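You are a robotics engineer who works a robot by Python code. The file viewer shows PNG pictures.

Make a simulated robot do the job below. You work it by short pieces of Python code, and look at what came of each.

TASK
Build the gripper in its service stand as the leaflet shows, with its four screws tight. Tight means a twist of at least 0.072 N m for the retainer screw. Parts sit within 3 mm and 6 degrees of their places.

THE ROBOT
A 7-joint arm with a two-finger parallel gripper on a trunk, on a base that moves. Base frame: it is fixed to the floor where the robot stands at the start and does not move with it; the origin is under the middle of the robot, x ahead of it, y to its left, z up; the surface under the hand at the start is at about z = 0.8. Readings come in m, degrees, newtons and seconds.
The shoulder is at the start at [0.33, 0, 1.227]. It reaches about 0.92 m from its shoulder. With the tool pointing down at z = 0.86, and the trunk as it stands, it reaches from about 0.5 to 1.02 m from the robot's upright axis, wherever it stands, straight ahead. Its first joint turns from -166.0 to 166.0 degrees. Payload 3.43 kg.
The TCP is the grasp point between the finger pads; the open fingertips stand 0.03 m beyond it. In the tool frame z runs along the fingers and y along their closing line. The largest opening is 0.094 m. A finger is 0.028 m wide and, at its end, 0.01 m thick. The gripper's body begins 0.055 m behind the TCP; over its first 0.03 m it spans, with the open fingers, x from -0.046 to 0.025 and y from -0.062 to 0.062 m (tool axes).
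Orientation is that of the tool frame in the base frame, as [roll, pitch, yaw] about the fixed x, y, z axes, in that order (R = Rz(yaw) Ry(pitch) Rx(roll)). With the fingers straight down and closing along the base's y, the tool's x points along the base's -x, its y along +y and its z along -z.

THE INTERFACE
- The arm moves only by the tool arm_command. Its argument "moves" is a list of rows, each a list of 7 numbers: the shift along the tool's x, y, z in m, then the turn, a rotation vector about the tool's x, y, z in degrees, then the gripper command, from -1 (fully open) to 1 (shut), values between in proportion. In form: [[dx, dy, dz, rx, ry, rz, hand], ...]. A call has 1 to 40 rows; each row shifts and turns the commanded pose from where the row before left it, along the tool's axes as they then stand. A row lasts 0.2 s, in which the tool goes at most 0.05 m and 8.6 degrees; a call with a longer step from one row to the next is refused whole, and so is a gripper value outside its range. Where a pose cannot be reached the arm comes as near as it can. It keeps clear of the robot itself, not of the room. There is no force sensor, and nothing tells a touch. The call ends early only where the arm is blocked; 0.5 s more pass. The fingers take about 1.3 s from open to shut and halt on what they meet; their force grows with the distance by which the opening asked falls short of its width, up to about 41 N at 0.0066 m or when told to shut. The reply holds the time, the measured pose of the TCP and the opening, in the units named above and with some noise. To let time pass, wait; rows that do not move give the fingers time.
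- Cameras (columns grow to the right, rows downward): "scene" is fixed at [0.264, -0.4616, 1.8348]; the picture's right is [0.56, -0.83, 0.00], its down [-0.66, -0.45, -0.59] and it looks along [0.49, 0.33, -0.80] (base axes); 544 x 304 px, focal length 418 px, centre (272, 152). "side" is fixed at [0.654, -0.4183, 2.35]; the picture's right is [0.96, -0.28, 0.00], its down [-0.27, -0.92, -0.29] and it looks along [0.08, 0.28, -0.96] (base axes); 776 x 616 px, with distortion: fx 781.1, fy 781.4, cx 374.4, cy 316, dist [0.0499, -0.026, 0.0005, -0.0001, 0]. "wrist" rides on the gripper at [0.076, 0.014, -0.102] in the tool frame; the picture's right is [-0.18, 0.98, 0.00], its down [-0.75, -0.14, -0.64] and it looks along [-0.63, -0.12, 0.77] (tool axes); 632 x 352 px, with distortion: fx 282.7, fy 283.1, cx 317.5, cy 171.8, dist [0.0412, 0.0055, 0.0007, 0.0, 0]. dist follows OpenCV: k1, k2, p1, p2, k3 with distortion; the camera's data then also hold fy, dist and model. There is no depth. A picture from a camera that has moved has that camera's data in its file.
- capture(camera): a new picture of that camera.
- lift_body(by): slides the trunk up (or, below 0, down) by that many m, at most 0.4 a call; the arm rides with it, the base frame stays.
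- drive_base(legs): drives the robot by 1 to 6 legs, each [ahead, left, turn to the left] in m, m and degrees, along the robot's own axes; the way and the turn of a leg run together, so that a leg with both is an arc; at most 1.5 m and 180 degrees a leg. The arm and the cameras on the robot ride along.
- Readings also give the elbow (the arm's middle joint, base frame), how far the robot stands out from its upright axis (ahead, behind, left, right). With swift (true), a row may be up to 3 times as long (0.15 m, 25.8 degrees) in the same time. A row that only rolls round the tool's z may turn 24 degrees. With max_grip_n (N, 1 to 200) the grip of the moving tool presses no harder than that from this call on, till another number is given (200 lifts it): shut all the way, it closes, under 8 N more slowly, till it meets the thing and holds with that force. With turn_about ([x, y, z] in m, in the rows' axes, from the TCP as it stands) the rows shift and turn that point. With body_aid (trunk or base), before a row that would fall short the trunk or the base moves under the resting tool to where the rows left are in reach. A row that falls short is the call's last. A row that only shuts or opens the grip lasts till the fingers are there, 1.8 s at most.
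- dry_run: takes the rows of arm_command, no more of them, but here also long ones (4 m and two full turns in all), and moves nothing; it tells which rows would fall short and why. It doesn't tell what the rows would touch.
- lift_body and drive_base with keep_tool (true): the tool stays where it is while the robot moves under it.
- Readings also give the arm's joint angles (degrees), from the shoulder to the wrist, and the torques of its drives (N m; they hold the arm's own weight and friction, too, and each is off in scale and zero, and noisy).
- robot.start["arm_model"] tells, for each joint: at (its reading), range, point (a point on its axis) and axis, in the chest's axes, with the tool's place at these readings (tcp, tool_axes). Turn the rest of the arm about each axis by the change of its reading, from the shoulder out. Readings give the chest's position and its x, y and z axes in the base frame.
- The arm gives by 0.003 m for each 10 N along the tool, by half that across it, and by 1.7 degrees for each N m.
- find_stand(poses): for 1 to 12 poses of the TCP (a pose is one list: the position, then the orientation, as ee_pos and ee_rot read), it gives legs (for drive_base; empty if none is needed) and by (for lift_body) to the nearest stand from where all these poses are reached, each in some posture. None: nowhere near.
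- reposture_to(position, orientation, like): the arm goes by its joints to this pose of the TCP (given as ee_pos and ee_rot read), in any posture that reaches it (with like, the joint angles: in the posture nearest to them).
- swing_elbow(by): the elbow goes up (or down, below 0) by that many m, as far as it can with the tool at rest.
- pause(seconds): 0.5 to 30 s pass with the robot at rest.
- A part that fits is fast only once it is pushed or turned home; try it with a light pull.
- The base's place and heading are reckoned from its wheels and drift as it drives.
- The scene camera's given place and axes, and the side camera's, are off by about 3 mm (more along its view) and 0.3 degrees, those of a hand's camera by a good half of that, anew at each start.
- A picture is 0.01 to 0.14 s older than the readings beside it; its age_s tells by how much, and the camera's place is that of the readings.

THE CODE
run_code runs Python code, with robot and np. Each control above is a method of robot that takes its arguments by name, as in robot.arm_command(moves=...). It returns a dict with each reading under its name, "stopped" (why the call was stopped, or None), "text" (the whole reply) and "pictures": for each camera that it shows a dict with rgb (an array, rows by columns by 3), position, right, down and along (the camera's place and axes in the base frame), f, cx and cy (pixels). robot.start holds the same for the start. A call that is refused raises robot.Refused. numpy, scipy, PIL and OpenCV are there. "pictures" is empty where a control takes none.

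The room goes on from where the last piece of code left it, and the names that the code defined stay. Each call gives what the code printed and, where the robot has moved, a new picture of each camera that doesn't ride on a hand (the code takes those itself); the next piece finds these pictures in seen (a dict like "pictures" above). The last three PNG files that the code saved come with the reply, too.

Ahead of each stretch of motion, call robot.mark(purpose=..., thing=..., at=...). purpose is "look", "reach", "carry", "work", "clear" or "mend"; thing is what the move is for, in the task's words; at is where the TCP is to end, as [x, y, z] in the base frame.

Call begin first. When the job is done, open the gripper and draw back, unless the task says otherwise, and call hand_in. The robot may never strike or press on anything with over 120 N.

Request:
begin()

```text
The code runs in /workdir/runs/start0.
time: 0.0
ee_pos: [0.6109, 0.2374, 1.1486]
ee_rot: [179.9, 0.1, 180.0]
width: 0.0942
joint angles: [-92.9, 85.0, 64.6, 114.3, -96.1, -115.2, -21.6]
joint torques: [1.22, 12.89, -7.3, 0.28, -0.76, -0.18, 0.16]
elbow: [0.3459, 0.3736, 1.2129]
trunk travel left (down, up): [-0.422, 0.188]
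robot x, y, heading: [0.0017, 0.0062, 0.0]
stands out: [0.686, 0.45, 0.439, 0.29]
chest position: [0.3283, 0.0008, 1.2257]
chest axes: [[1.0, 0.0, -0.0001], [0.0, 1.0, -0.0001], [0.0001, 0.0001, 1.0]]
at 0 s; pictures: scene, side
```

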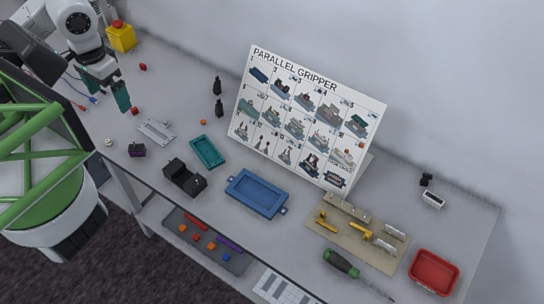

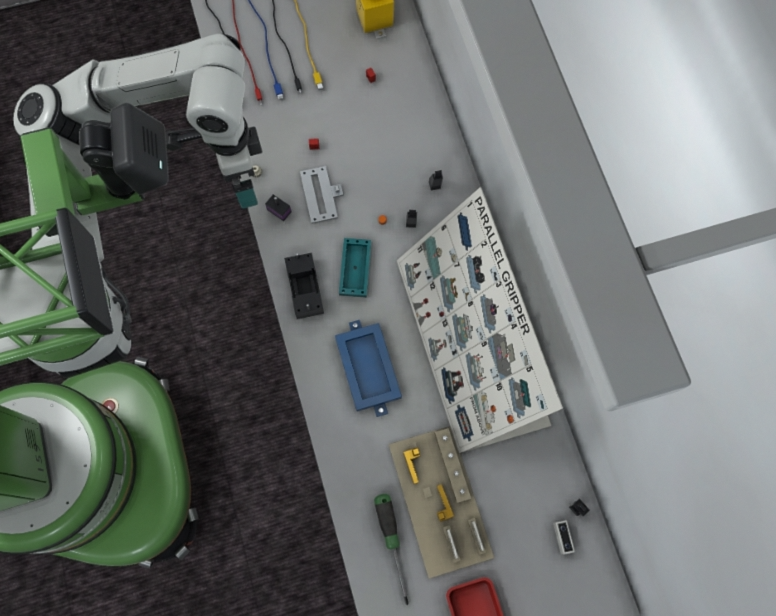

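```python
import cv2, os, json
from PIL import Image
print(os.getcwd())
st=robot.start
print(st.keys())
print(st['text'])
print(st['arm_model'])
for k,v in st['pictures'].items():
    print(k,{kk:(vv if kk!='rgb' else vv.shape) for kk,vv in v.items()})
w=robot.capture(camera='wrist')
print(w.keys(), w['text'])
for k,v in w['pictures'].items():
    print(k,{kk:(vv if kk!='rgb' else vv.shape) for kk,vv in v.items()})
def save(a,name,s=1,box=None):
    if box is not None:
        a=a[box[1]:box[3],box[0]:box[2]]
    if s!=1: a=cv2.resize(a,None,fx=s,fy=s,interpolation=cv2.INTER_CUBIC)
    Image.fromarray(np.asarray(a).astype(np.uint8)).save(name)
save(w['pictures']['wrist']['rgb'],'w0.png',2)
save(st['pictures']['scene']['rgb'],'sc0.png',6,(215,35,400,205))
save(st['pictures']['side']['rgb'],'si0.png',3,(230,120,610,616))
```

```text
/workdir/runs/start0
dict_keys(['stopped', 'text', 'time', 'ee_pos', 'ee_rot', 'width', 'joint angles', 'joint torques', 'elbow', 'trunk travel left (down, up)', 'robot x, y, heading', 'stands out', 'chest position', 'chest axes', 'pictures', 'arm_model'])
time: 0.0
ee_pos: [0.6109, 0.2374, 1.1486]
ee_rot: [179.9, 0.1, 180.0]
width: 0.0942
joint angles: [-92.9, 85.0, 64.6, 114.3, -96.1, -115.2, -21.6]
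joint torques: [1.22, 12.89, -7.3, 0.28, -0.76, -0.18, 0.16]
elbow: [0.3459, 0.3736, 1.2129]
trunk travel left (down, up): [-0.422, 0.188]
robot x, y, heading: [0.0017, 0.0062, 0.0]
stands out: [0.686, 0.45, 0.439, 0.29]
chest position: [0.3283, 0.0008, 1.2257]
chest axes: [[1.0, 0.0, -0.0001], [0.0, 1.0, -0.0001], [0.0001, 0.0001, 1.0]]
{'at': [-92.91, 84.97, 64.64, 114.26, -96.05, -115.17, -21.58], 'range': [[-164.0, 164.0], [-66.0, 124.0], [-147.0, 147.0], [2.0, 147.0], [-164.0, 164.0], [-115.0, 115.0], [-172.0, 172.0]], 'point': [[-0.0002, -0.0002, 0.1003], [-0.0002, -0.0002, 0.0003], [-0.0058, 0.1106, -0.0095], [0.0148, 0.3721, -0.0162], [0.1156, 0.3723, 0.0321], [0.2802, 0.2378, 0.1272], [0.2802, 0.2378, 0.0572]], 'axis': [[0.0001, 0.0001, -1.0], [0.9987, 0.0508, 0.0001], [-0.0506, 0.9949, -0.0876], [0.4318, -0.0573, -0.9001], [0.8418, -0.3328, 0.425], [-0.3676, -0.93, 0.0], [-0.0002, 0.0001, -1.0]], 'slides': [False, False, False, False, False, False, False], 'tcp': [0.2801, 0.2378, -0.0778], 'tool_axes': [[-1.0, -0.0002, 0.0002], [-0.0002, 1.0, 0.0001], [-0.0002, 0.0001, -1.0]]}
scene {'position': array([ 0.264 , -0.4616,  1.8348]), 'right': array([ 0.5627, -0.8267,  0.    ]), 'down': array([-0.6647, -0.4524, -0.5945]), 'along': array([ 0.4915,  0.3345, -0.8041]), 'f': 417.6, 'cx': 272.0, 'cy': 152.0, 'age_s': 0.043, 'rgb': (304, 544, 3)}
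wrist {'position': array([0.5355, 0.2531, 1.2501]), 'right': array([ 0.1835,  0.983 , -0.0011]), 'down': array([ 0.7535, -0.14  ,  0.6424]), 'along': array([ 0.6313, -0.1187, -0.7665]), 'f': 282.7, 'cx': 317.5, 'cy': 171.8, 'fy': 283.1, 'dist': array([0.0412, 0.0055, 0.0007, 0.    , 0.    ]), 'model': 'radial', 'age_s': 0.027, 'rgb': (352, 632, 3)}
side {'position': array([ 0.654 , -0.4183,  2.35  ]), 'right': array([ 0.9591, -0.2832,  0.    ]), 'down': array([-0.2712, -0.9182, -0.2887]), 'along': array([ 0.0818,  0.2769, -0.9574]), 'f': 781.1, 'cx': 374.4, 'cy': 316.0, 'fy': 781.4, 'dist': array([ 0.0499, -0.026 ,  0.0005, -0.0001,  0.    ]), 'model': 'radial', 'age_s': 0.034, 'rgb': (616, 776, 3)}
dict_keys(['stopped', 'text', 'taken', 'pictures']) taken
wrist {'position': array([0.5355, 0.2531, 1.2501]), 'right': array([ 0.1835,  0.983 , -0.0011]), 'down': array([ 0.7535, -0.14  ,  0.6424]), 'along': array([ 0.6313, -0.1187, -0.7665]), 'f': 282.7, 'cx': 317.5, 'cy': 171.8, 'fy': 283.1, 'dist': array([0.0412, 0.0055, 0.0007, 0.    , 0.    ]), 'model': 'radial', 'age_s': 0.027, 'rgb': (352, 632, 3)}
at 0 s; pictures: w0.png, sc0.png, si0.png
```

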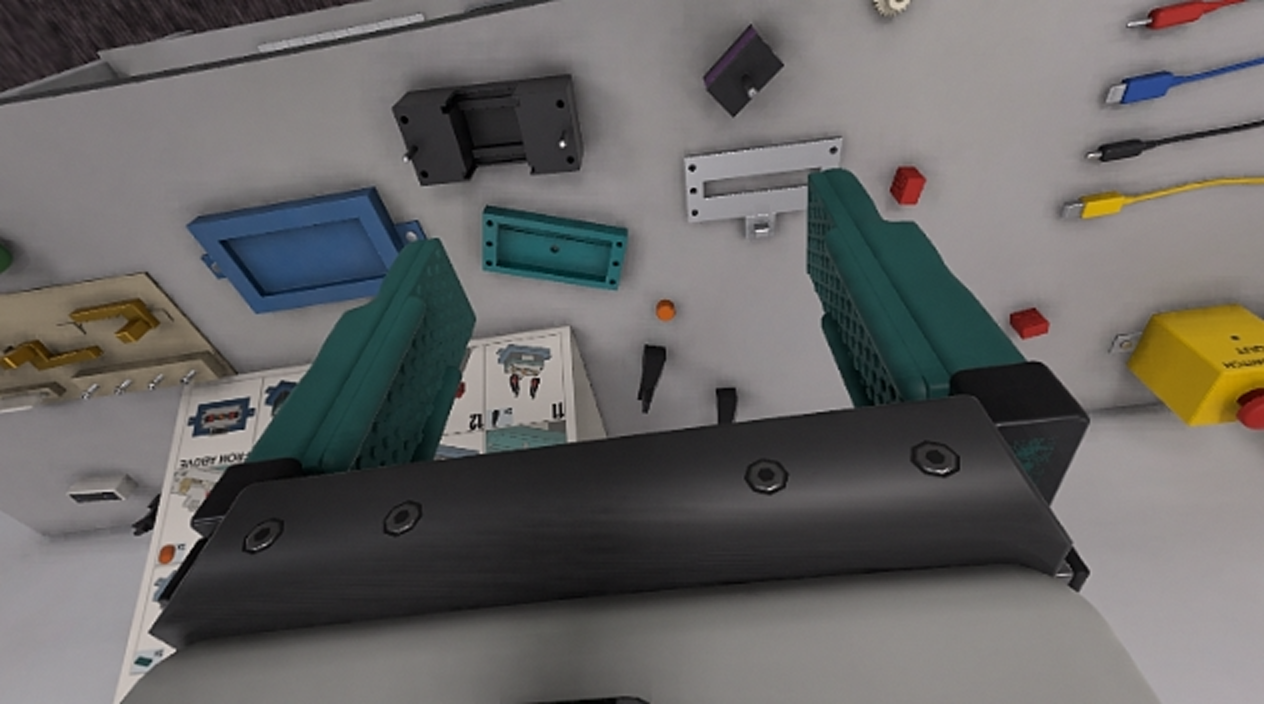

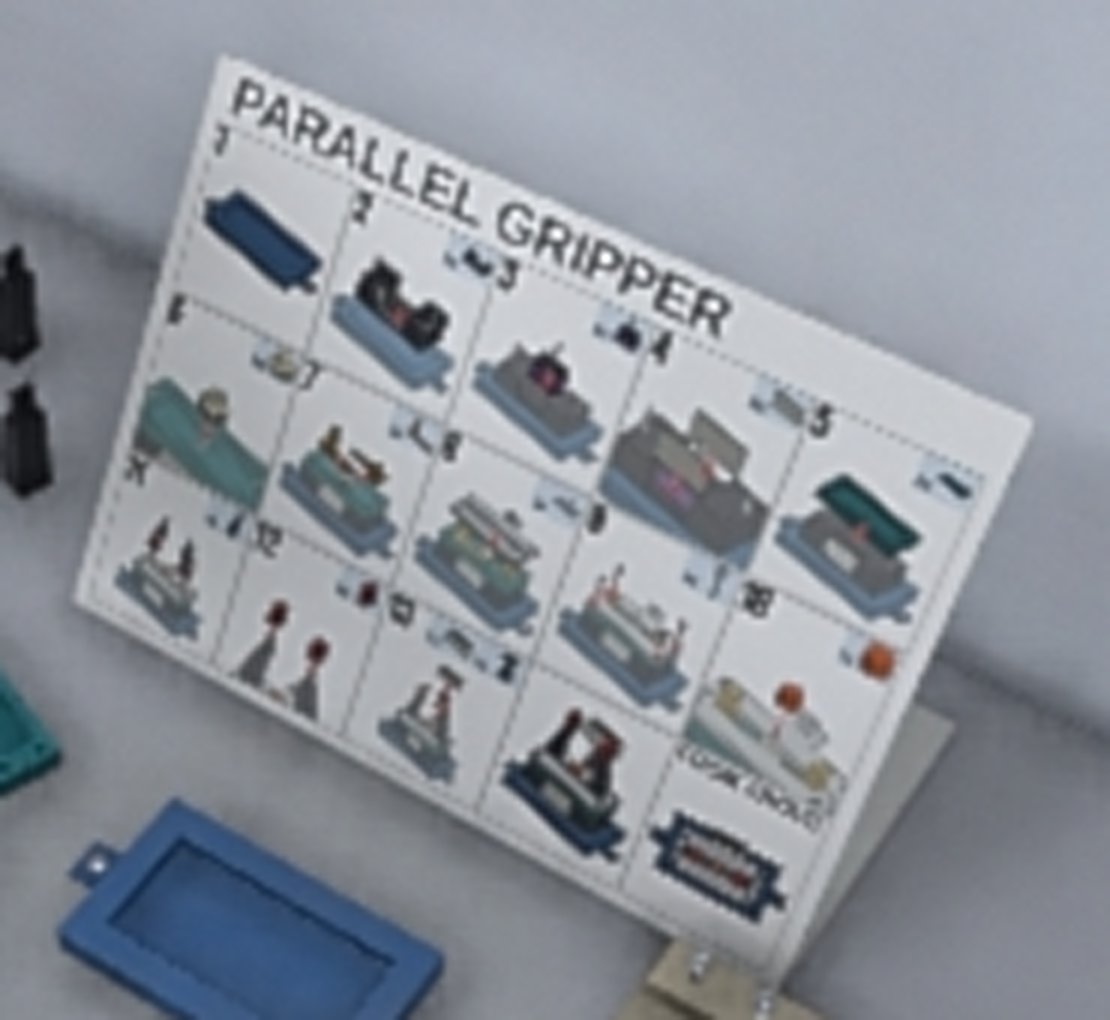

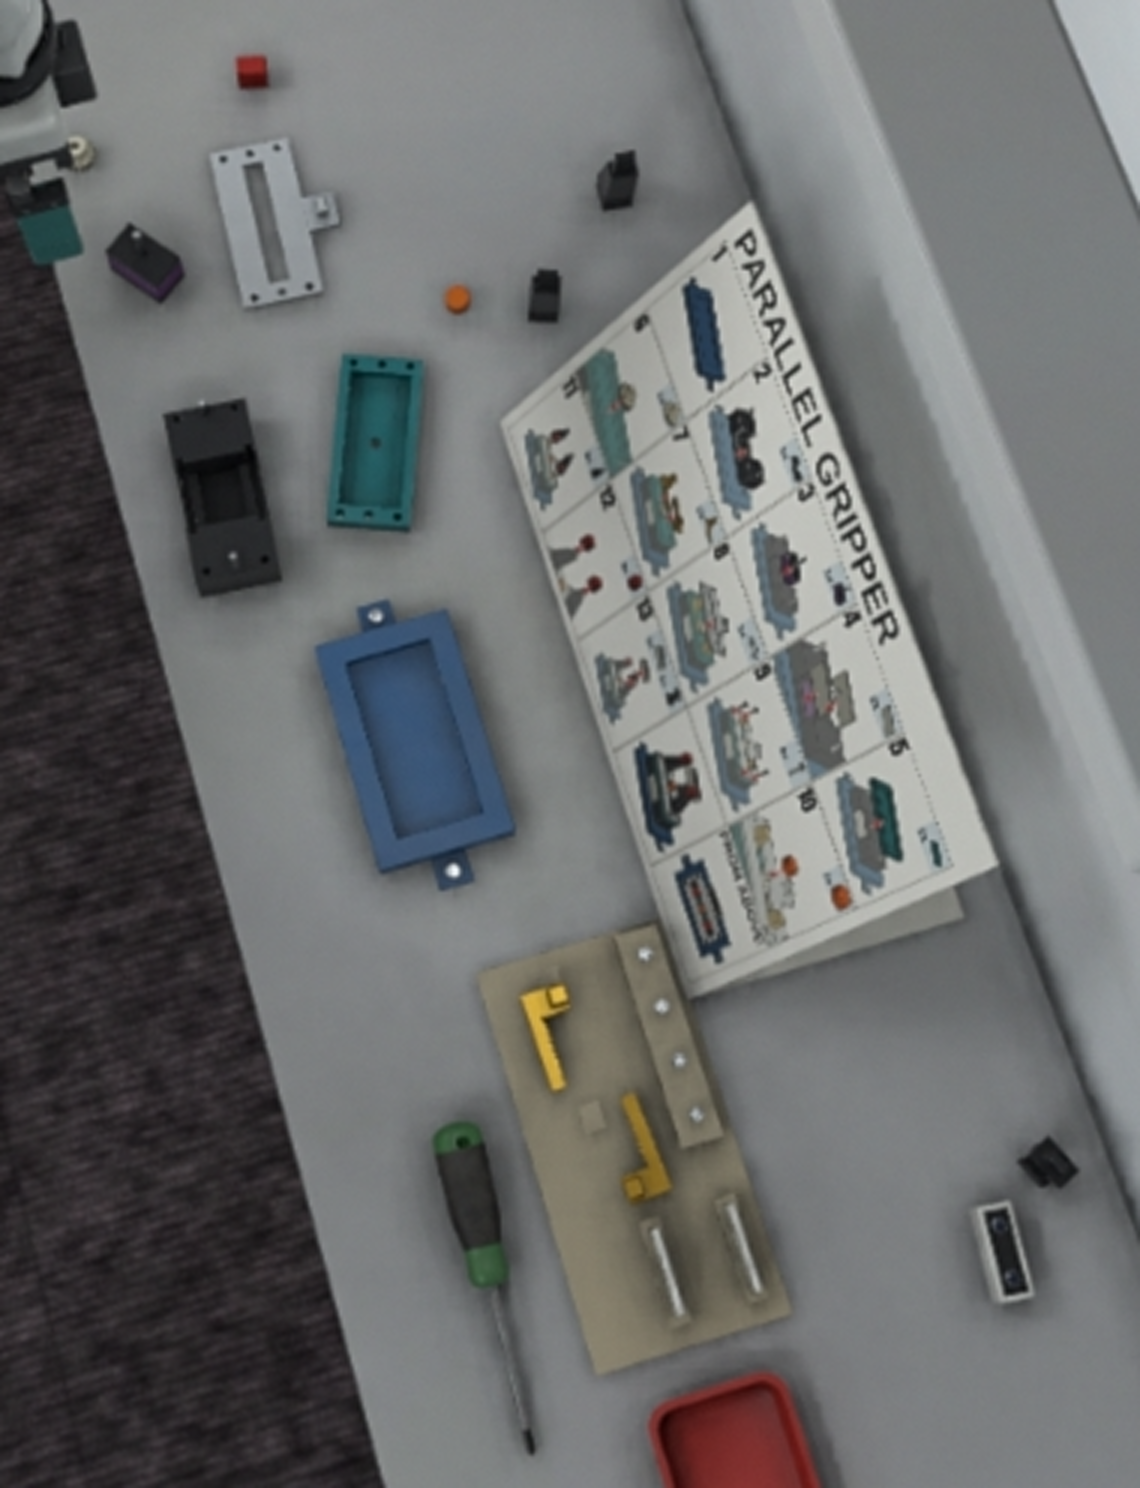

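```python
from scipy.spatial.transform import Rotation as Rot
import pickle
def Kd(c):
    K=np.array([[c['f'],0,c['cx']],[0,c.get('fy',c['f']),c['cy']],[0,0,1.]])
    return K,np.array(c.get('dist',np.zeros(5)),float)
def Rc(c):
    M=np.array([c['right'],c['down'],c['along']],float)
    u,s,vt=np.linalg.svd(M); return u@vt
def proj(c,P):
    P=np.atleast_2d(np.array(P,float)); K,d=Kd(c)
    Q=(P-c['position'])@Rc(c).T
    x=Q[:,0]/Q[:,2]; y=Q[:,1]/Q[:,2]; r2=x*x+y*y
    g=1+d[0]*r2+d[1]*r2**2+d[4]*r2**3
    xd=x*g+2*d[2]*x*y+d[3]*(r2+2*x*x); yd=y*g+d[2]*(r2+2*y*y)+2*d[3]*x*y
    return np.stack([K[0,0]*xd+K[0,2],K[1,1]*yd+K[1,2]],1)
def ray(c,uv):
    K,d=Kd(c)
    n=cv2.undistortPoints(np.array(uv,float).reshape(-1,1,2),K,d).reshape(-1,2)
    r=np.c_[n,np.ones(len(n))]@Rc(c)
    return r/np.linalg.norm(r,axis=1,keepdims=True)
def onz(c,uv,z):
    r=ray(c,uv); t=(z-c['position'][2])/r[:,2]
    return c['position']+r*t[:,None]
def tri(obs):
    A=np.zeros((3,3));b=np.zeros(3)
    for c,uv in obs:
        r=ray(c,uv)[0]; M=np.eye(3)-np.outer(r,r); A+=M; b+=M@c['position']
    P=np.linalg.solve(A,b)
    return P,[np.round(proj(c,P)[0]-uv,2) for c,uv in obs]
def cap(cam,n=6):
    ims=[]
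    for i in range(n):
        c=robot.capture(camera=cam)['pictures'][cam]; ims.append(c['rgb'].astype(np.float32))
        if i==0: cs=[]
        cs.append(c)
    c=dict(c); c['rgb']=np.mean(ims,0)
    for k in ['position','right','down','along']: c[k]=np.mean([cc[k] for cc in cs],0)
    return c
def save(a,name,s=1,box=None,gamma=1):
    if isinstance(a,dict): a=a['rgb']
    a=np.asarray(a,np.float32)
    if box is not None:
        a=a[box[1]:box[3],box[0]:box[2]]
    if s!=1: a=cv2.resize(a,None,fx=s,fy=s,interpolation=cv2.INTER_CUBIC)
    a=np.clip(a,0,255)
    if gamma!=1: a=255*(a/255)**gamma
    Image.fromarray(a.astype(np.uint8)).save(name)
def warp(c,O,U,V,W,H):
    jj,ii=np.meshgrid(np.arange(W),np.arange(H))
    P=np.array(O)+jj.reshape(-1,1)*np.array(U)+ii.reshape(-1,1)*np.array(V)
    uv=proj(c,P).reshape(H,W,2).astype(np.float32)
    return np.clip(cv2.remap(np.asarray(c['rgb'],np.float32),uv[...,0],uv[...,1],cv2.INTER_CUBIC),0,255)
def top(c,x0,x1,y0,y1,z,res=0.0005,grid=0.05,gamma=1):
    # picture: up = +x, left = +y
    W=int(round((y1-y0)/res));H=int(round((x1-x0)/res))
    im=warp(c,[x1,y1,z],[0,-res,0],[-res,0,0],W,H)
    im=(255*(im/255)**gamma).astype(np.uint8).copy()
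    if grid:
        for x in np.arange(np.ceil(x0/grid-1e-6),np.floor(x1/grid+1e-6)+1)*grid:
            r=int(round((x1-x)/res)); cv2.line(im,(0,r),(12,r),(255,255,0),1); cv2.putText(im,'%.3f'%x,(14,r+4),0,0.4,(255,255,0),1)
            for y in np.arange(np.ceil(y0/grid-1e-6),np.floor(y1/grid+1e-6)+1)*grid:
                q=int(round((y1-y)/res)); cv2.drawMarker(im,(q,r),(255,255,0),cv2.MARKER_CROSS,5,1)
        for y in np.arange(np.ceil(y0/grid-1e-6),np.floor(y1/grid+1e-6)+1)*grid:
            q=int(round((y1-y)/res)); cv2.putText(im,'%.3f'%y,(q-20,12),0,0.4,(255,255,0),1)
    return im
S0=cap('side',12);C0=cap('scene',12);W0=cap('wrist',12)
np.set_printoptions(precision=4,suppress=True,linewidth=160)
# leaflet corners
sc=np.array([[222,52],[1033,417],[775,985],[73,600]])/6+[215,35]-0.42
si=np.array([[751,201],[997,865],[693,997],[500,422]])/3+[230,120]-0.33
LF=[]
for a,b in zip(sc,si):
    P,e=tri([(C0,a),(S0,b)]);LF.append(P);print(P,e)
LF=np.array(LF)
save(top(S0,0.5,1.15,-0.6,0.5,0.8,0.0007),'t0.png')
U=(LF[1]-LF[0])/1400;V=(LF[3]-LF[0])/1000
save(warp(C0,LF[0],U,V,1400,1000),'lf_c.png')
save(warp(S0,LF[0],U,V,1400,1000),'lf_s.png')
```

```text
[1.0169 0.1271 1.0666] [array([-1.81, -0.58]), array([1.89, 2.29])]
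[ 1.0161 -0.2914  1.0682] [array([-1.64, -0.6 ]), array([1.26, 2.34])]
[ 0.8695 -0.2903  0.8077] [array([-1.34, -0.56]), array([0.96, 1.88])]
[0.8666 0.1273 0.8078] [array([-1.52, -0.44]), array([1.51, 1.82])]
at 0 s; pictures: t0.png, lf_c.png, lf_s.png
```

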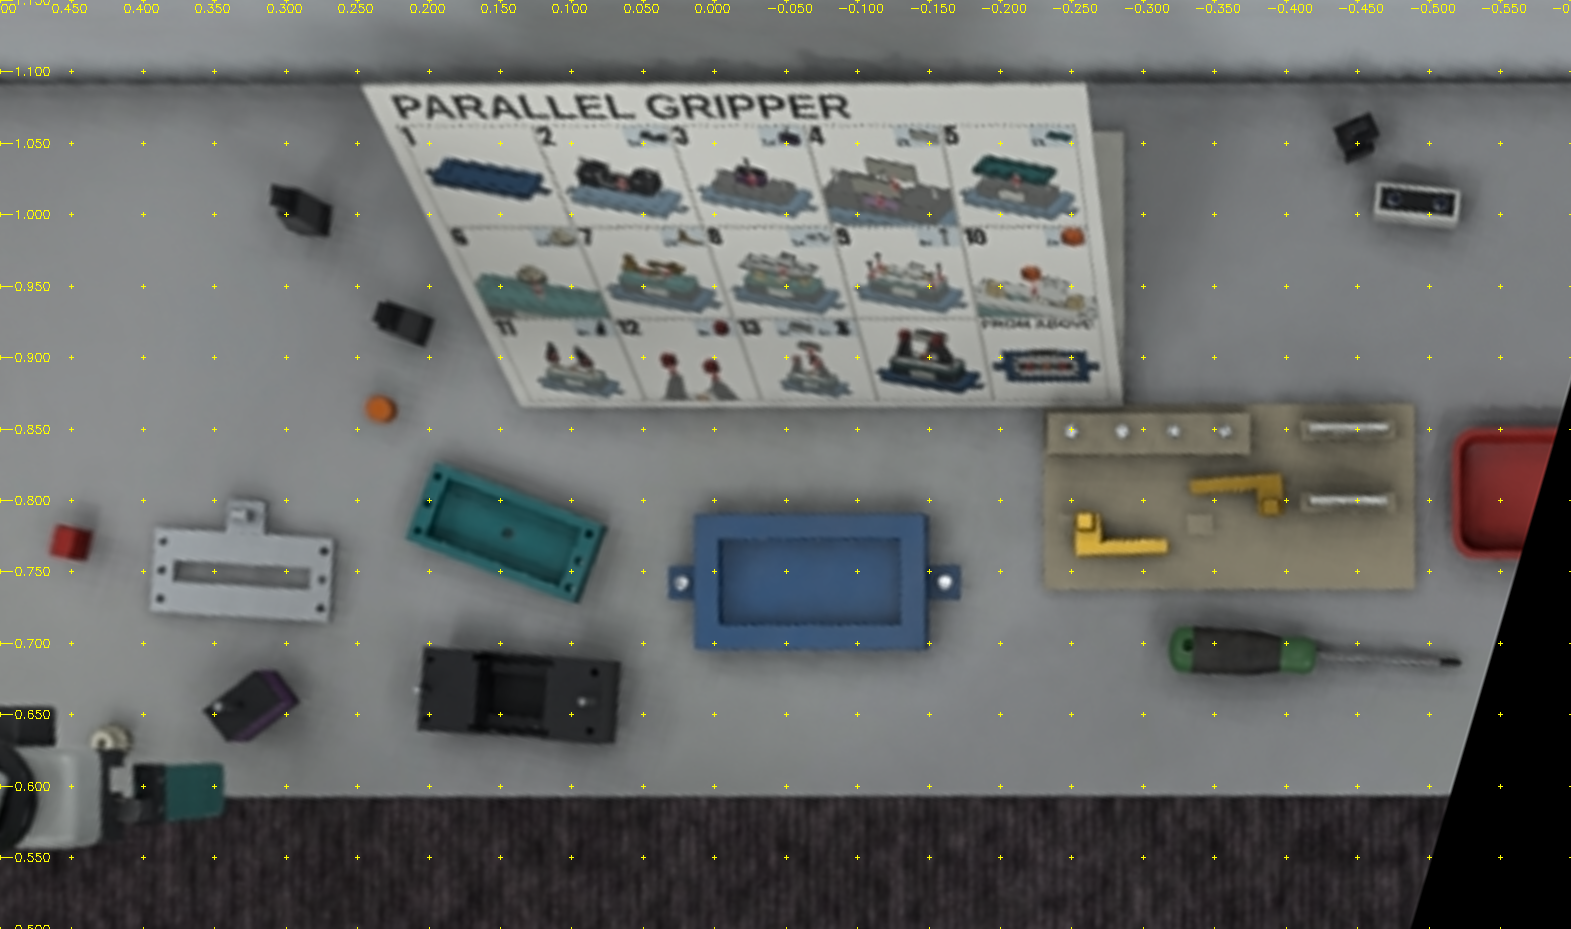

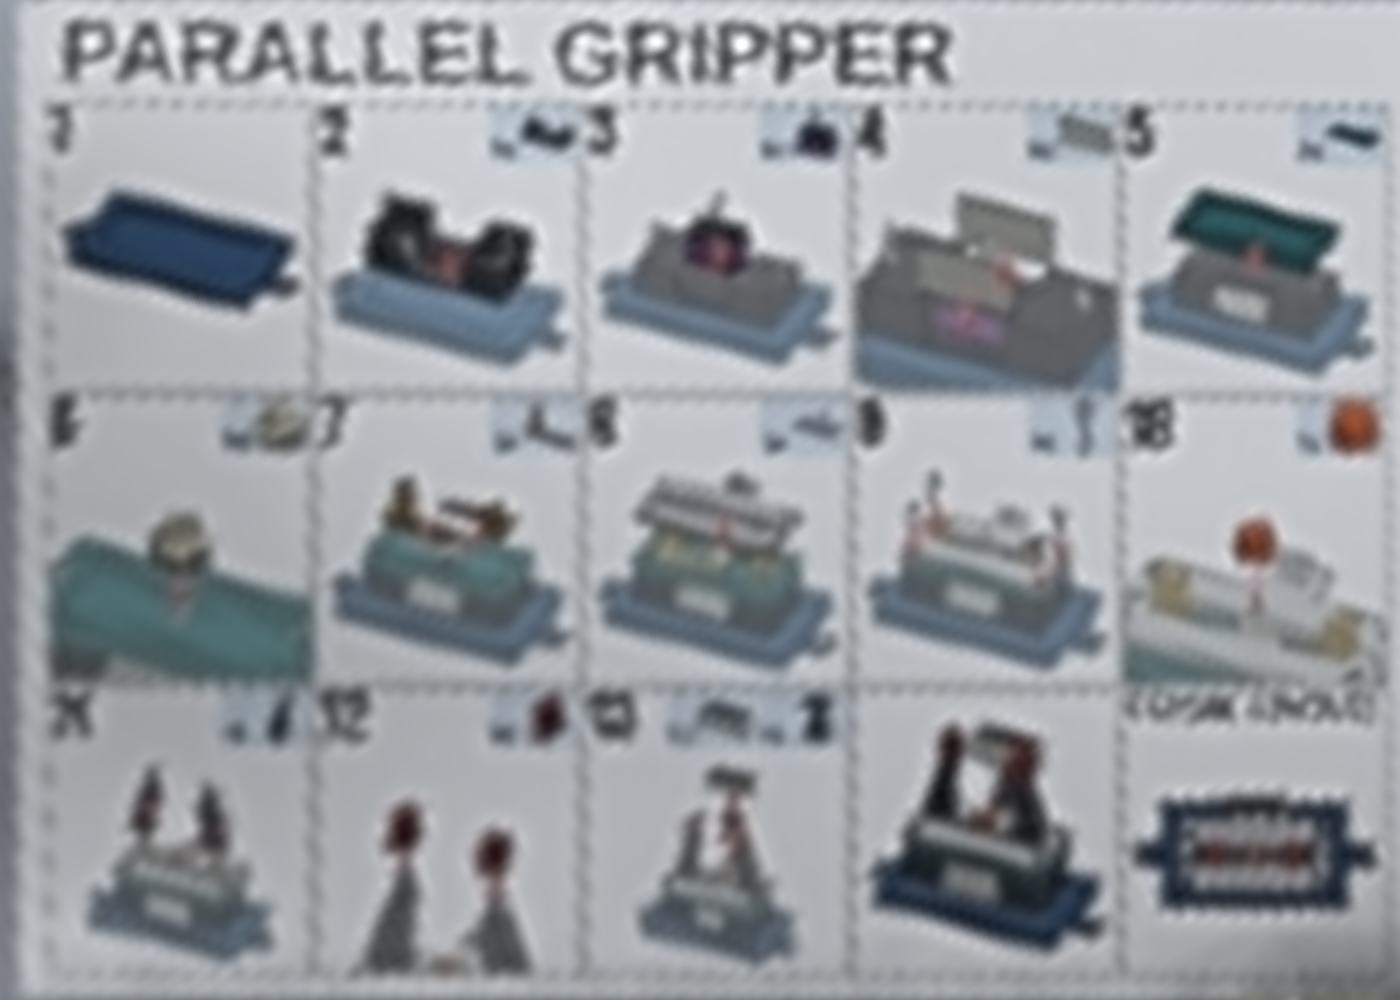

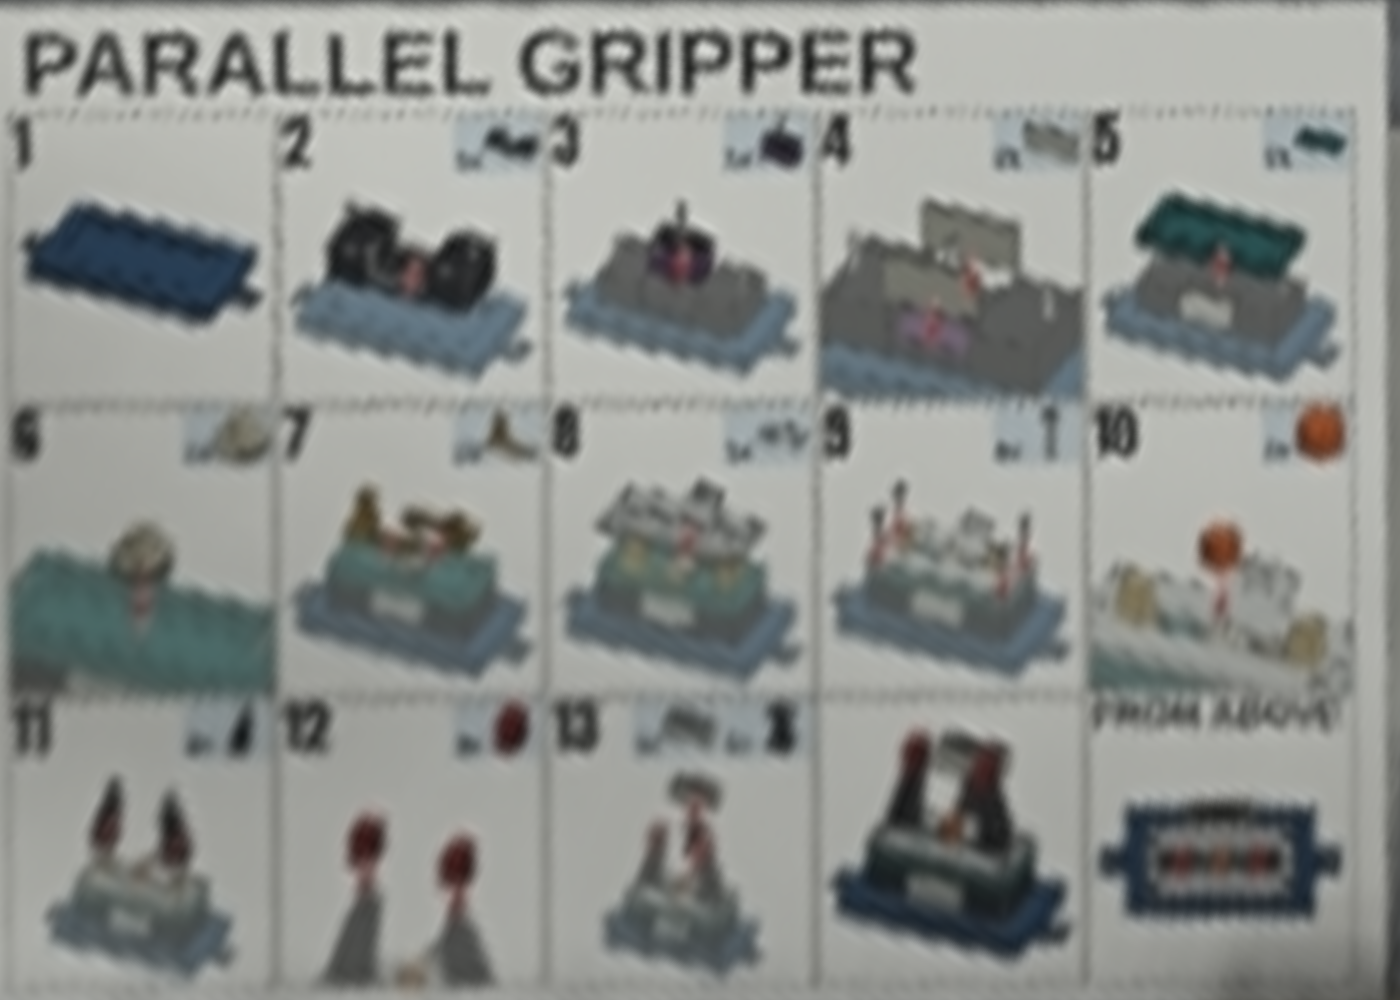

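```python
from scipy.spatial.transform import Slerp
def Rof(e): return Rot.from_euler('xyz',e,degrees=True).as_matrix()
def Rz(a): return Rot.from_euler('z',a,degrees=True).as_matrix()
def Ry(a): return Rot.from_euler('y',a,degrees=True).as_matrix()
def Rx(a): return Rot.from_euler('x',a,degrees=True).as_matrix()
RD=np.diag([-1.,1,-1])
def ori(yaw=0,lean=0,side=0):
    # yaw 0: fingers close along base y, camera on the robot's side. lean>0: fingers point away from the camera side
    return Rz(yaw)@Ry(-lean)@Rx(side)@RD
def g_of(w): return float(np.clip(1-2*w/0.0942,-1,1))
class St: pass
G=St(); G.p=np.array(st['ee_pos'],float); G.R=Rof(st['ee_rot']); G.g=-1.; G.last=st; G.log=[]
def rows_from(poses,p0=None,R0=None):
    p=G.p.copy() if p0 is None else p0; R=G.R.copy() if R0 is None else R0; rows=[]
    for q,Q,g in poses:
        rows.append([float(x) for x in list(R.T@(q-p))+list(Rot.from_matrix(R.T@Q).as_rotvec(degrees=True))+[g]]); p,R=q,Q
    return rows
def plan(wps,v=0.04,w=7.5,blend=0.03,ramp=2.0,p0=None,R0=None,g0=None):
    # wps: (p,R,g[,v]); a smooth path with rounded corners and eased ends
    P=[G.p if p0 is None else np.array(p0,float)];RR=[G.R if R0 is None else R0];GG=[G.g if g0 is None else g0];T=[0.]
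    for wp in wps:
        p=P[-1] if wp[0] is None else np.array(wp[0],float); R=RR[-1] if len(wp)<2 or wp[1] is None else wp[1]; g=GG[-1] if len(wp)<3 or wp[2] is None else wp[2]
        vv=wp[3] if len(wp)>3 else v
        ang=np.degrees(Rot.from_matrix(RR[-1].T@R).magnitude())
        T.append(T[-1]+max(np.linalg.norm(p-P[-1])/vv,ang/w,1e-3)); P.append(p);RR.append(R);GG.append(g)
    T=np.array(T);P=np.array(P); sl=Slerp(T,Rot.from_matrix(RR))
    N=max(1,int(np.ceil(T[-1]+ramp-1e-6))); 
    tt=np.linspace(0,N,N*20+1); r=min(ramp,N/2)
    sp=np.clip(np.minimum(tt,N-tt)/max(r,1e-6),0,1) if ramp>0 else np.ones_like(tt)
    s=np.r_[0,np.cumsum((sp[1:]+sp[:-1])/2)]; s=np.clip(s/s[-1]*T[-1],0,T[-1])[::20][1:]
    def pos(t): return np.array([np.interp(t,T,P[:,k]) for k in range(3)]).T
    out=[]
    for t in s:
        h=min(1.0,t,T[-1]-t) if blend else 0
        p=pos(np.linspace(t-h,t+h,9)).mean(0)
        out.append((p,sl([t]).as_matrix()[0],float(np.interp(t,T,GG))))
    out[-1]=(P[-1].copy(),RR[-1].copy(),GG[-1])
    return out
def show(r):
    e=np.array(r['ee_pos'])-G.p; a=Rot.from_matrix(Rof(r['ee_rot'])@G.R.T).as_rotvec(degrees=True)
    print('t',r['time'],'pos',np.array(r['ee_pos']),'err mm',np.round(e*1000,1),'rot err',np.round(a,2),'w',r['width'],'stop',r['stopped'])
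    print('   q',r['joint angles'],'tq',r['joint torques'])
def run(poses,quiet=False,**kw):
    for i in range(0,len(poses),40):
        ch=poses[i:i+40]
        r=robot.arm_command(moves=rows_from(ch),**kw)
        G.p,G.R,G.g=ch[-1][0].copy(),ch[-1][1].copy(),ch[-1][2]; G.last=r
        G.log.append((G.p.copy(),G.R.copy(),G.g,{k:v for k,v in r.items() if k not in('pictures',)}))
        if r['stopped']:
            print('STOPPED',r['text']); break
    if not quiet: show(r)
    return r
def go(wps,quiet=False,kw={},**k): return run(plan(wps,**k),quiet=quiet,**kw)
def dry(wps,**k):
    ps=plan(wps,**k); r=robot.dry_run(moves=rows_from(ps[:40],k.get('p0'),k.get('R0'))); print(len(ps),r['text']); return r
# camera in the tool frame
Rt=Rof(st['ee_rot']); 
CAMp=np.array([0.076,0.014,-0.102]); CAMR=Rc(W0)@Rt
print(Rt.T@(W0['position']-np.array(st['ee_pos'])),CAMR)
def camat(p,R):
    M=CAMR@R.T; c={k:W0[k] for k in ['f','fy','cx','cy','dist']}
    c.update(position=p+R@CAMp,right=M[0],down=M[1],along=M[2]); return c
mask=np.ones((352,632),np.uint8)
for poly in [[(120,704),(165,630),(190,505),(225,460),(345,310),(410,240),(445,240),(478,320),(440,460),(855,410),(805,270),(805,170),(850,170),(920,220),(1020,360),(1090,415),(1090,590),(1160,704)]]:
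    cv2.fillPoly(mask,[(np.array(poly)/2).astype(np.int32)],0)
def lfp(u,v): return LF[0]+(LF[1]-LF[0])*u/1400+(LF[3]-LF[0])*v/1000
pan={}
for i in range(15):
    cx=165+270*(i%5); cy=260+290*(i//5)
    pan[i+1]=np.array([lfp(cx+a,cy+b) for a in(-90,0,90) for b in (-90,0,100)])
nrm=np.cross(LF[3]-LF[0],LF[1]-LF[0]); nrm/=np.linalg.norm(nrm); print(nrm)
rng=np.random.default_rng(0); cands=[]
for it in range(20000):
    p=np.array([rng.uniform(.72,.95),rng.uniform(-.25,.1),rng.uniform(.95,1.2)]); ya=rng.uniform(-5,25); le=rng.uniform(20,60); R=ori(ya,le)
    if (p+R[:,2]*0.03-LF[0])@nrm<0.06: continue
    c=camat(p,R); sc_=[]
    uvs=proj(c,np.concatenate([pan[k] for k in pan])).reshape(15,9,2)
    for uv in uvs:
        ok=(uv[:,0]>1)&(uv[:,0]<630)&(uv[:,1]>1)&(uv[:,1]<350)
        ii=np.clip(uv,0,[631,351]).astype(int); ok&=mask[ii[:,1],ii[:,0]]>0
        res=min(np.linalg.norm(uv[7]-uv[1])/180,np.linalg.norm(uv[5]-uv[3])/190)*270
        sc_.append(res*(ok.mean()**6))
    cands.append((p,ya,le,np.array(sc_)))
M=np.array([c[3] for c in cands])[:,1:]
f=lambda m:np.log(m+5).mean(-1)
i=np.argmax(f(M)); print(cands[i])
best=[]
for s0 in rng.integers(0,len(M),30):
    a=s0
    for k in range(5):
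        b=np.argmax(f(np.maximum(M,M[a]))); a=np.argmax(f(np.maximum(M,M[b])))
    best.append((f(np.maximum(M[a],M[b])),a,b))
_,a,b=max(best); print(cands[a],cands[b],np.round(np.maximum(M[a],M[b])),sep='\n')
```

```text
[ 0.0752  0.0159 -0.1016] [[-0.1835  0.983   0.0031]
 [-0.7546 -0.1389 -0.6413]
 [-0.6299 -0.12    0.7673]]
[-0.8647  0.0038  0.5022]
(array([ 0.7249, -0.0035,  1.1486]), 13.158929702290958, 24.34141568428309, array([52.7989, 54.537 ,  4.9052,  0.0785, 58.9432, 53.692 , 55.4937, 57.9604, 59.5868, 61.5086, 54.8417, 56.7407, 59.3705, 62.9451, 65.2459]))
(array([ 0.8329, -0.0785,  0.9769]), 12.551340698678718, 27.34020248626454, array([  0.    ,   0.    ,   0.0002,   0.0002,   0.7399,   0.6861,   7.9719,  95.2063,   0.7632, 104.3841,  93.7644,  95.5094, 100.3612, 109.2465, 119.2743]))
(array([0.7923, 0.0278, 1.1414]), 12.644628786651715, 31.046759350566173, array([63.9524, 66.8167, 34.6983, 73.2147, 77.2126, 67.4819, 70.718 , 75.4586, 82.3566, 19.803 ,  0.    ,  0.    ,  0.    ,  0.    ,  0.    ]))
[ 67.  35.  73.  77.  67.  71.  95.  82. 104.  94.  96. 100. 109. 119.]
at 0 s; pictures: none, as the robot has not moved
```

```python
allp=np.concatenate([pan[k] for k in pan])
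def score(x):
    p=x[:3];R=ori(x[3],x[4])
    if (p+R[:,2]*0.03-LF[0])@nrm<0.06: return np.zeros(15)
    uvs=proj(camat(p,R),allp).reshape(15,9,2)
    ok=(uvs[...,0]>1)&(uvs[...,0]<630)&(uvs[...,1]>1)&(uvs[...,1]<350)
    ii=np.clip(uvs,0,[631,351]).astype(int); ok&=mask[ii[...,1],ii[...,0]]>0
    res=np.minimum(np.linalg.norm(uvs[:,7]-uvs[:,1],axis=1)/180,np.linalg.norm(uvs[:,5]-uvs[:,3],axis=1)/190)*270
    return res*ok.mean(1)**4
wt=np.array([0,1,1,1,.7,.7,1.5,.5,1,.5,1,1,1.5,1.5,1.]);wt/=wt.sum()
for n in (2,3):
    bb=None
    for tr in range(5):
        X=np.array([np.r_[cands[i][0],cands[i][1],cands[i][2]] for i in rng.integers(0,len(cands),n)]);Sx=np.array([score(x) for x in X]);fb=np.log(Sx.max(0)+5)@wt
        for it in range(6000):
            k=rng.integers(n); x=X[k]+rng.normal(size=5)*[.02,.03,.02,4,4]*rng.choice([.3,1,3]); x[3]=np.clip(x[3],-10,30);x[4]=np.clip(x[4],10,55)
            S2=Sx.copy();S2[k]=score(x);f2=np.log(S2.max(0)+5)@wt
            if f2>=fb: X[k]=x;Sx=S2;fb=f2
        if bb is None or fb>bb[0]: bb=(fb,X.copy(),Sx.copy())
    print(bb[1],np.round(bb[2]),sep='\n')
dry([([0.80,0.02,1.13],ori(12,35),-1)])
```

```text
[[ 0.8688 -0.0554  1.0464 10.2481 28.6833]
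 [ 0.8056 -0.1195  1.0635 12.3409 20.5539]]
[[  0.  91.  93.   1. 100.  97.  97. 100. 107. 116.   0.   0.   0.   0.   0.]
 [  0.   3.  14.  75.   0.  26.   3.  73.  76.  28.  72.  72.  74.  77.  80.]]
[[ 0.9146 -0.0581  1.0699 19.1198 51.1395]
 [ 0.9041 -0.0698  1.0413 11.3824 19.3842]
 [ 0.8137 -0.1101  0.944  16.5148 43.2932]]
[[ 19. 108. 129. 167.   0.   0.   0.   0.   0.   0.   0.   0.   0.   0.   0.]
 [ 10.  21. 108.   1. 117. 106. 105. 109. 113. 119.   0.   0.   0.   0.   0.]
 [  0.   0.   1.   0.   0.  15.   3.  86.   4.  20.  87.  93. 103. 119. 145.]]
10 every row is in reach
at 0 s; pictures: scene, side
```

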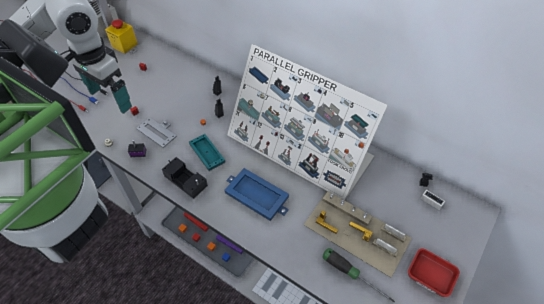

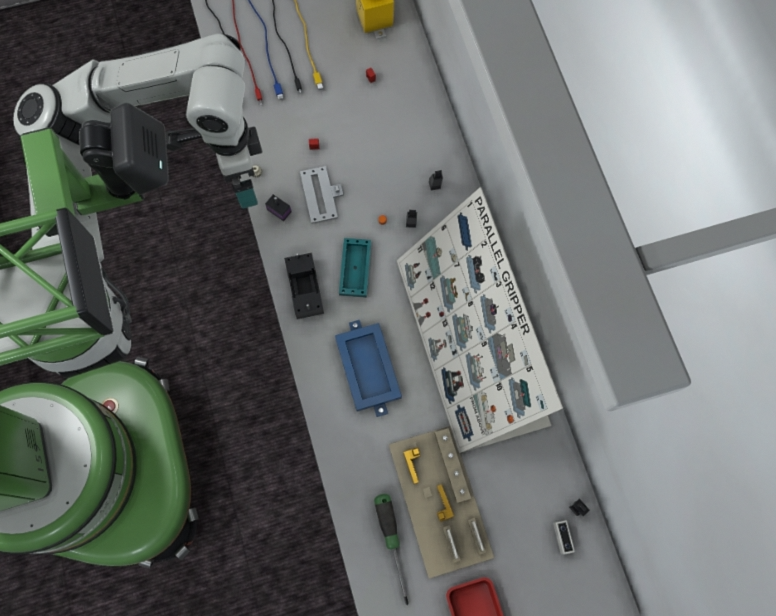

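```python
robot.mark(purpose='look',thing='leaflet',at=[0.869,-0.055,1.046])
r=go([([0.869,-0.055,1.046],ori(10.2,28.7),-1)])
WS=[]
def wcap(n=8):
    c=cap('wrist',n); c['cmd']=(G.p.copy(),G.R.copy()); c['meas']=(np.array(G.last['ee_pos']),Rof(G.last['ee_rot'])); c['width']=G.last['width']; WS.append(c); print('wrist picture',len(WS)-1); return c
c=wcap(10)
save(c,'w.png',2)
U=(LF[1]-LF[0])/1600;V=(LF[3]-LF[0])/1140
save(warp(c,LF[0],U,V,1600,850),'lf_w.png')
```

```text
t 3.1 pos [ 0.8692 -0.0557  1.0468] err mm [ 0.2 -0.7  0.8] rot err [-0.05  0.3  -0.2 ] w 0.0942 stop None
   q [-42.2, 80.0, 76.4, 104.0, -56.7, -94.4, -65.1] tq [1.27, 14.46, -8.63, 3.08, -0.32, 0.07, 0.17]
wrist picture 0
at 3 s; pictures: scene, side, w.png, lf_w.png
```

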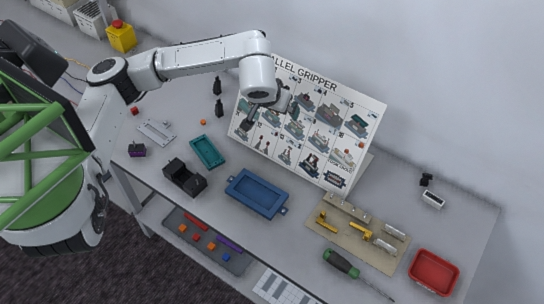

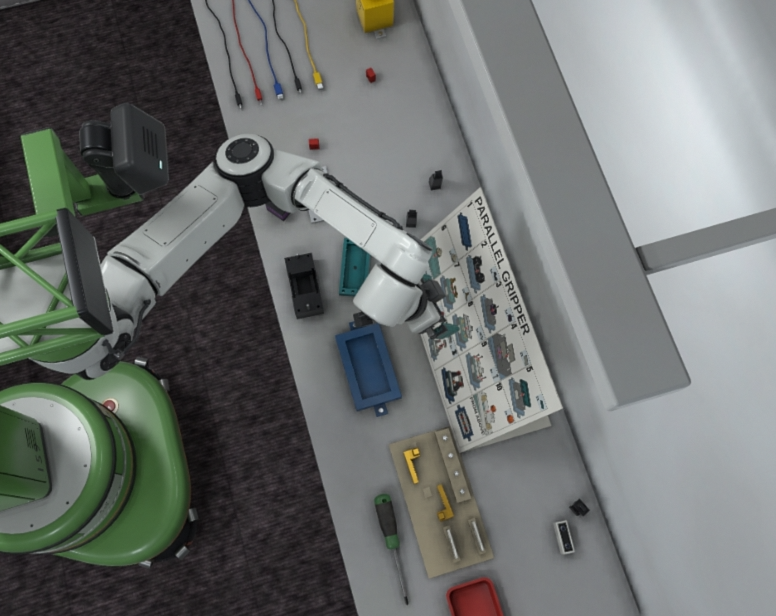

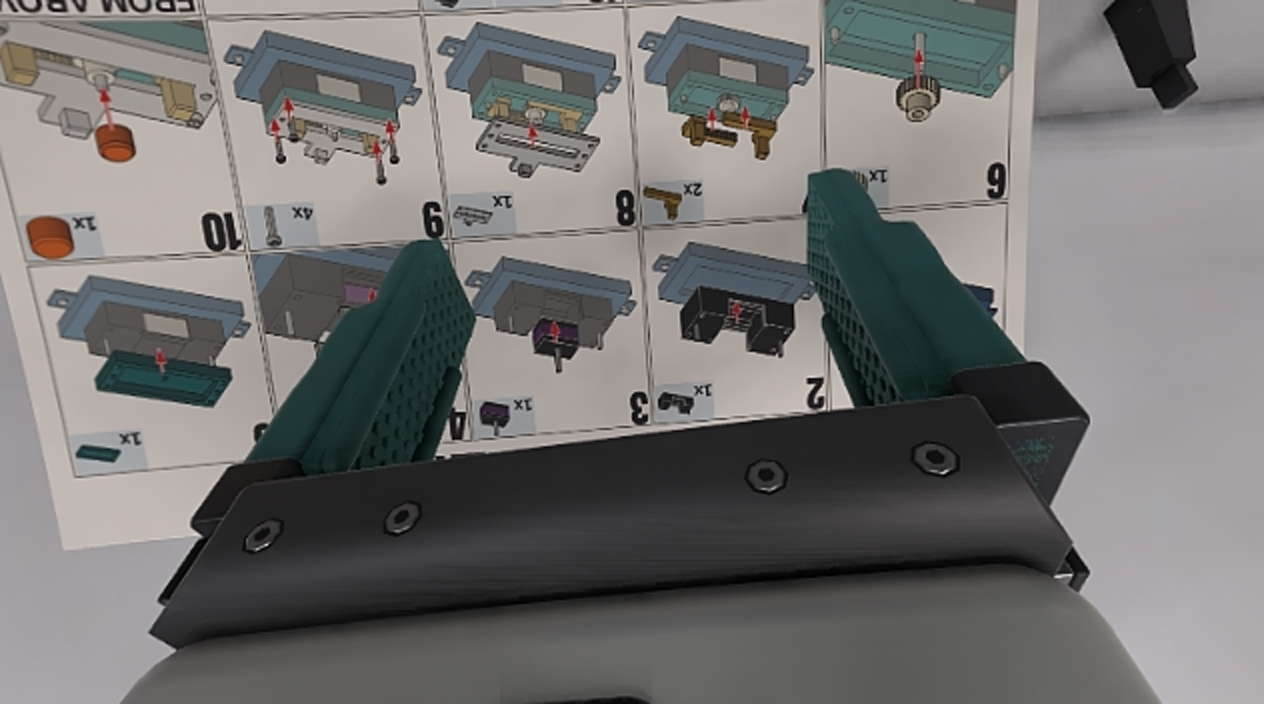

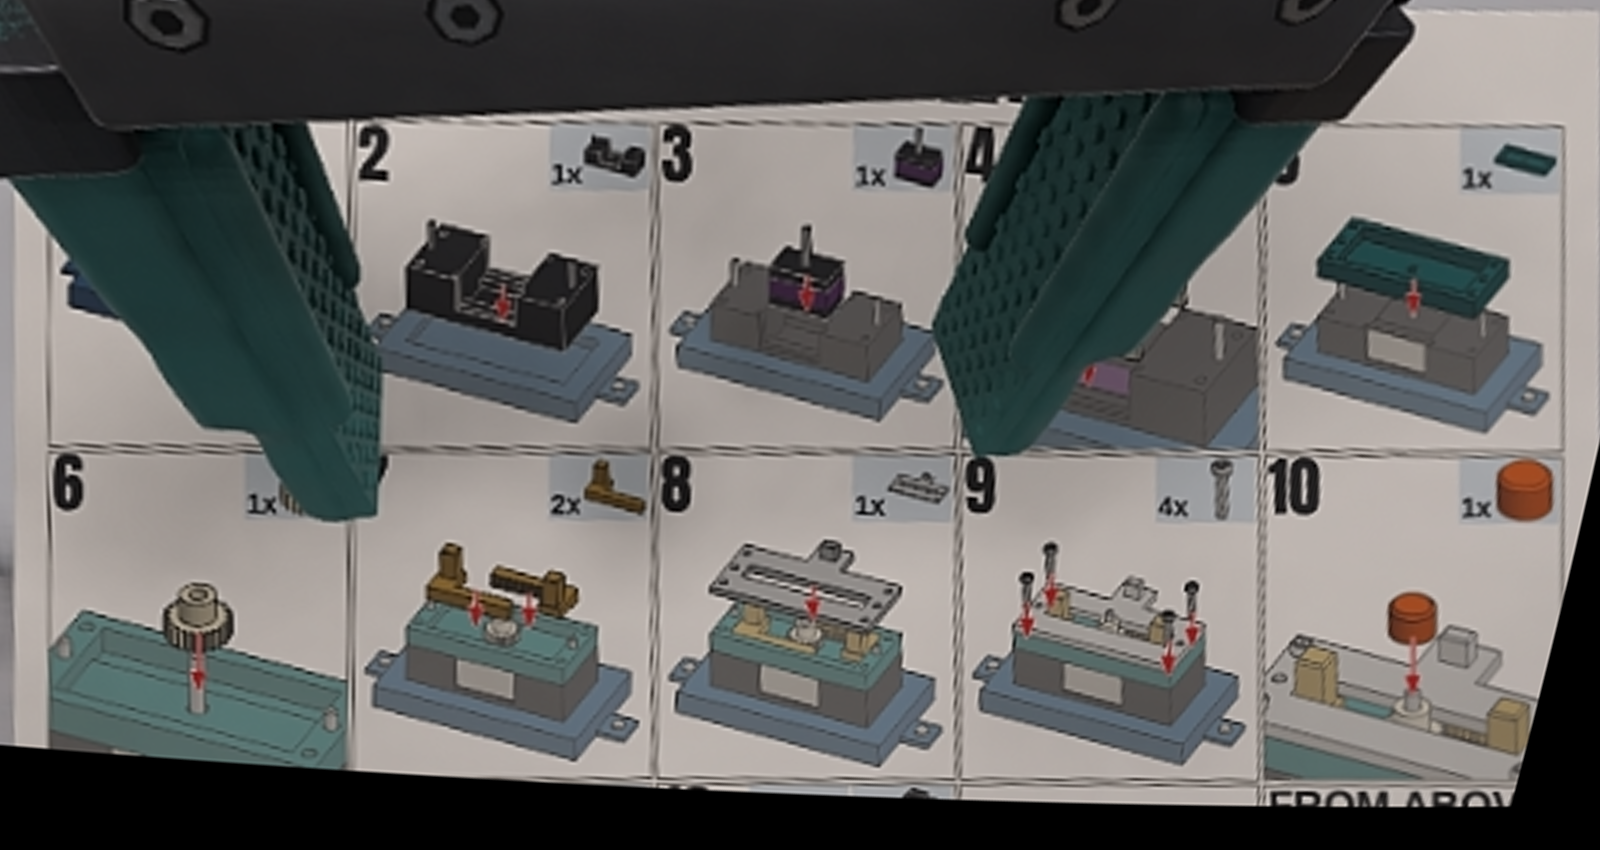

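```python
wt=np.array([0,0,0,.0,0,0,0,0,0,0,1,1,1.5,1.5,1.]);wt/=wt.sum()
X=np.array([0.82,-0.09,0.96,13,33.]);fb=np.log(score(X)+5)@wt
for it in range(8000):
    x=X+rng.normal(size=5)*[.02,.03,.02,4,4]*rng.choice([.1,.3,1]); x[3]=np.clip(x[3],0,20);x[4]=np.clip(x[4],10,35);x[2]=max(x[2],0.93)
    f2=np.log(score(x)+5)@wt
    if f2>=fb: X=x;fb=f2
print(X,np.round(score(X)))
robot.mark(purpose='look',thing='leaflet',at=list(X[:3]))
r=go([(X[:3],ori(X[3],X[4]),-1)])
c=wcap(10)
save(c,'w.png',2)
U=(LF[1]-LF[0])/2000;V=(LF[3]-LF[0])/1425
save(warp(c,LF[0]+V*900,U,V,2000,540),'lf_w.png')
```

```text
[ 0.8448 -0.104   0.9439 13.6872 32.482 ] [  0.   0.   0.   0.   0.  19.   1. 102.   4.  42. 103. 106. 112. 125. 144.]
t 4.6 pos [ 0.8439 -0.1033  0.9456] err mm [-0.9  0.7  1.7] rot err [-0.17  0.35 -0.04] w 0.0942 stop None
   q [-37.7, 71.7, 86.2, 107.8, -41.7, -93.2, -78.3] tq [0.41, 14.07, -8.84, 3.84, -0.32, -0.09, 0.17]
wrist picture 1
at 5 s; pictures: scene, side, w.png, lf_w.png
```

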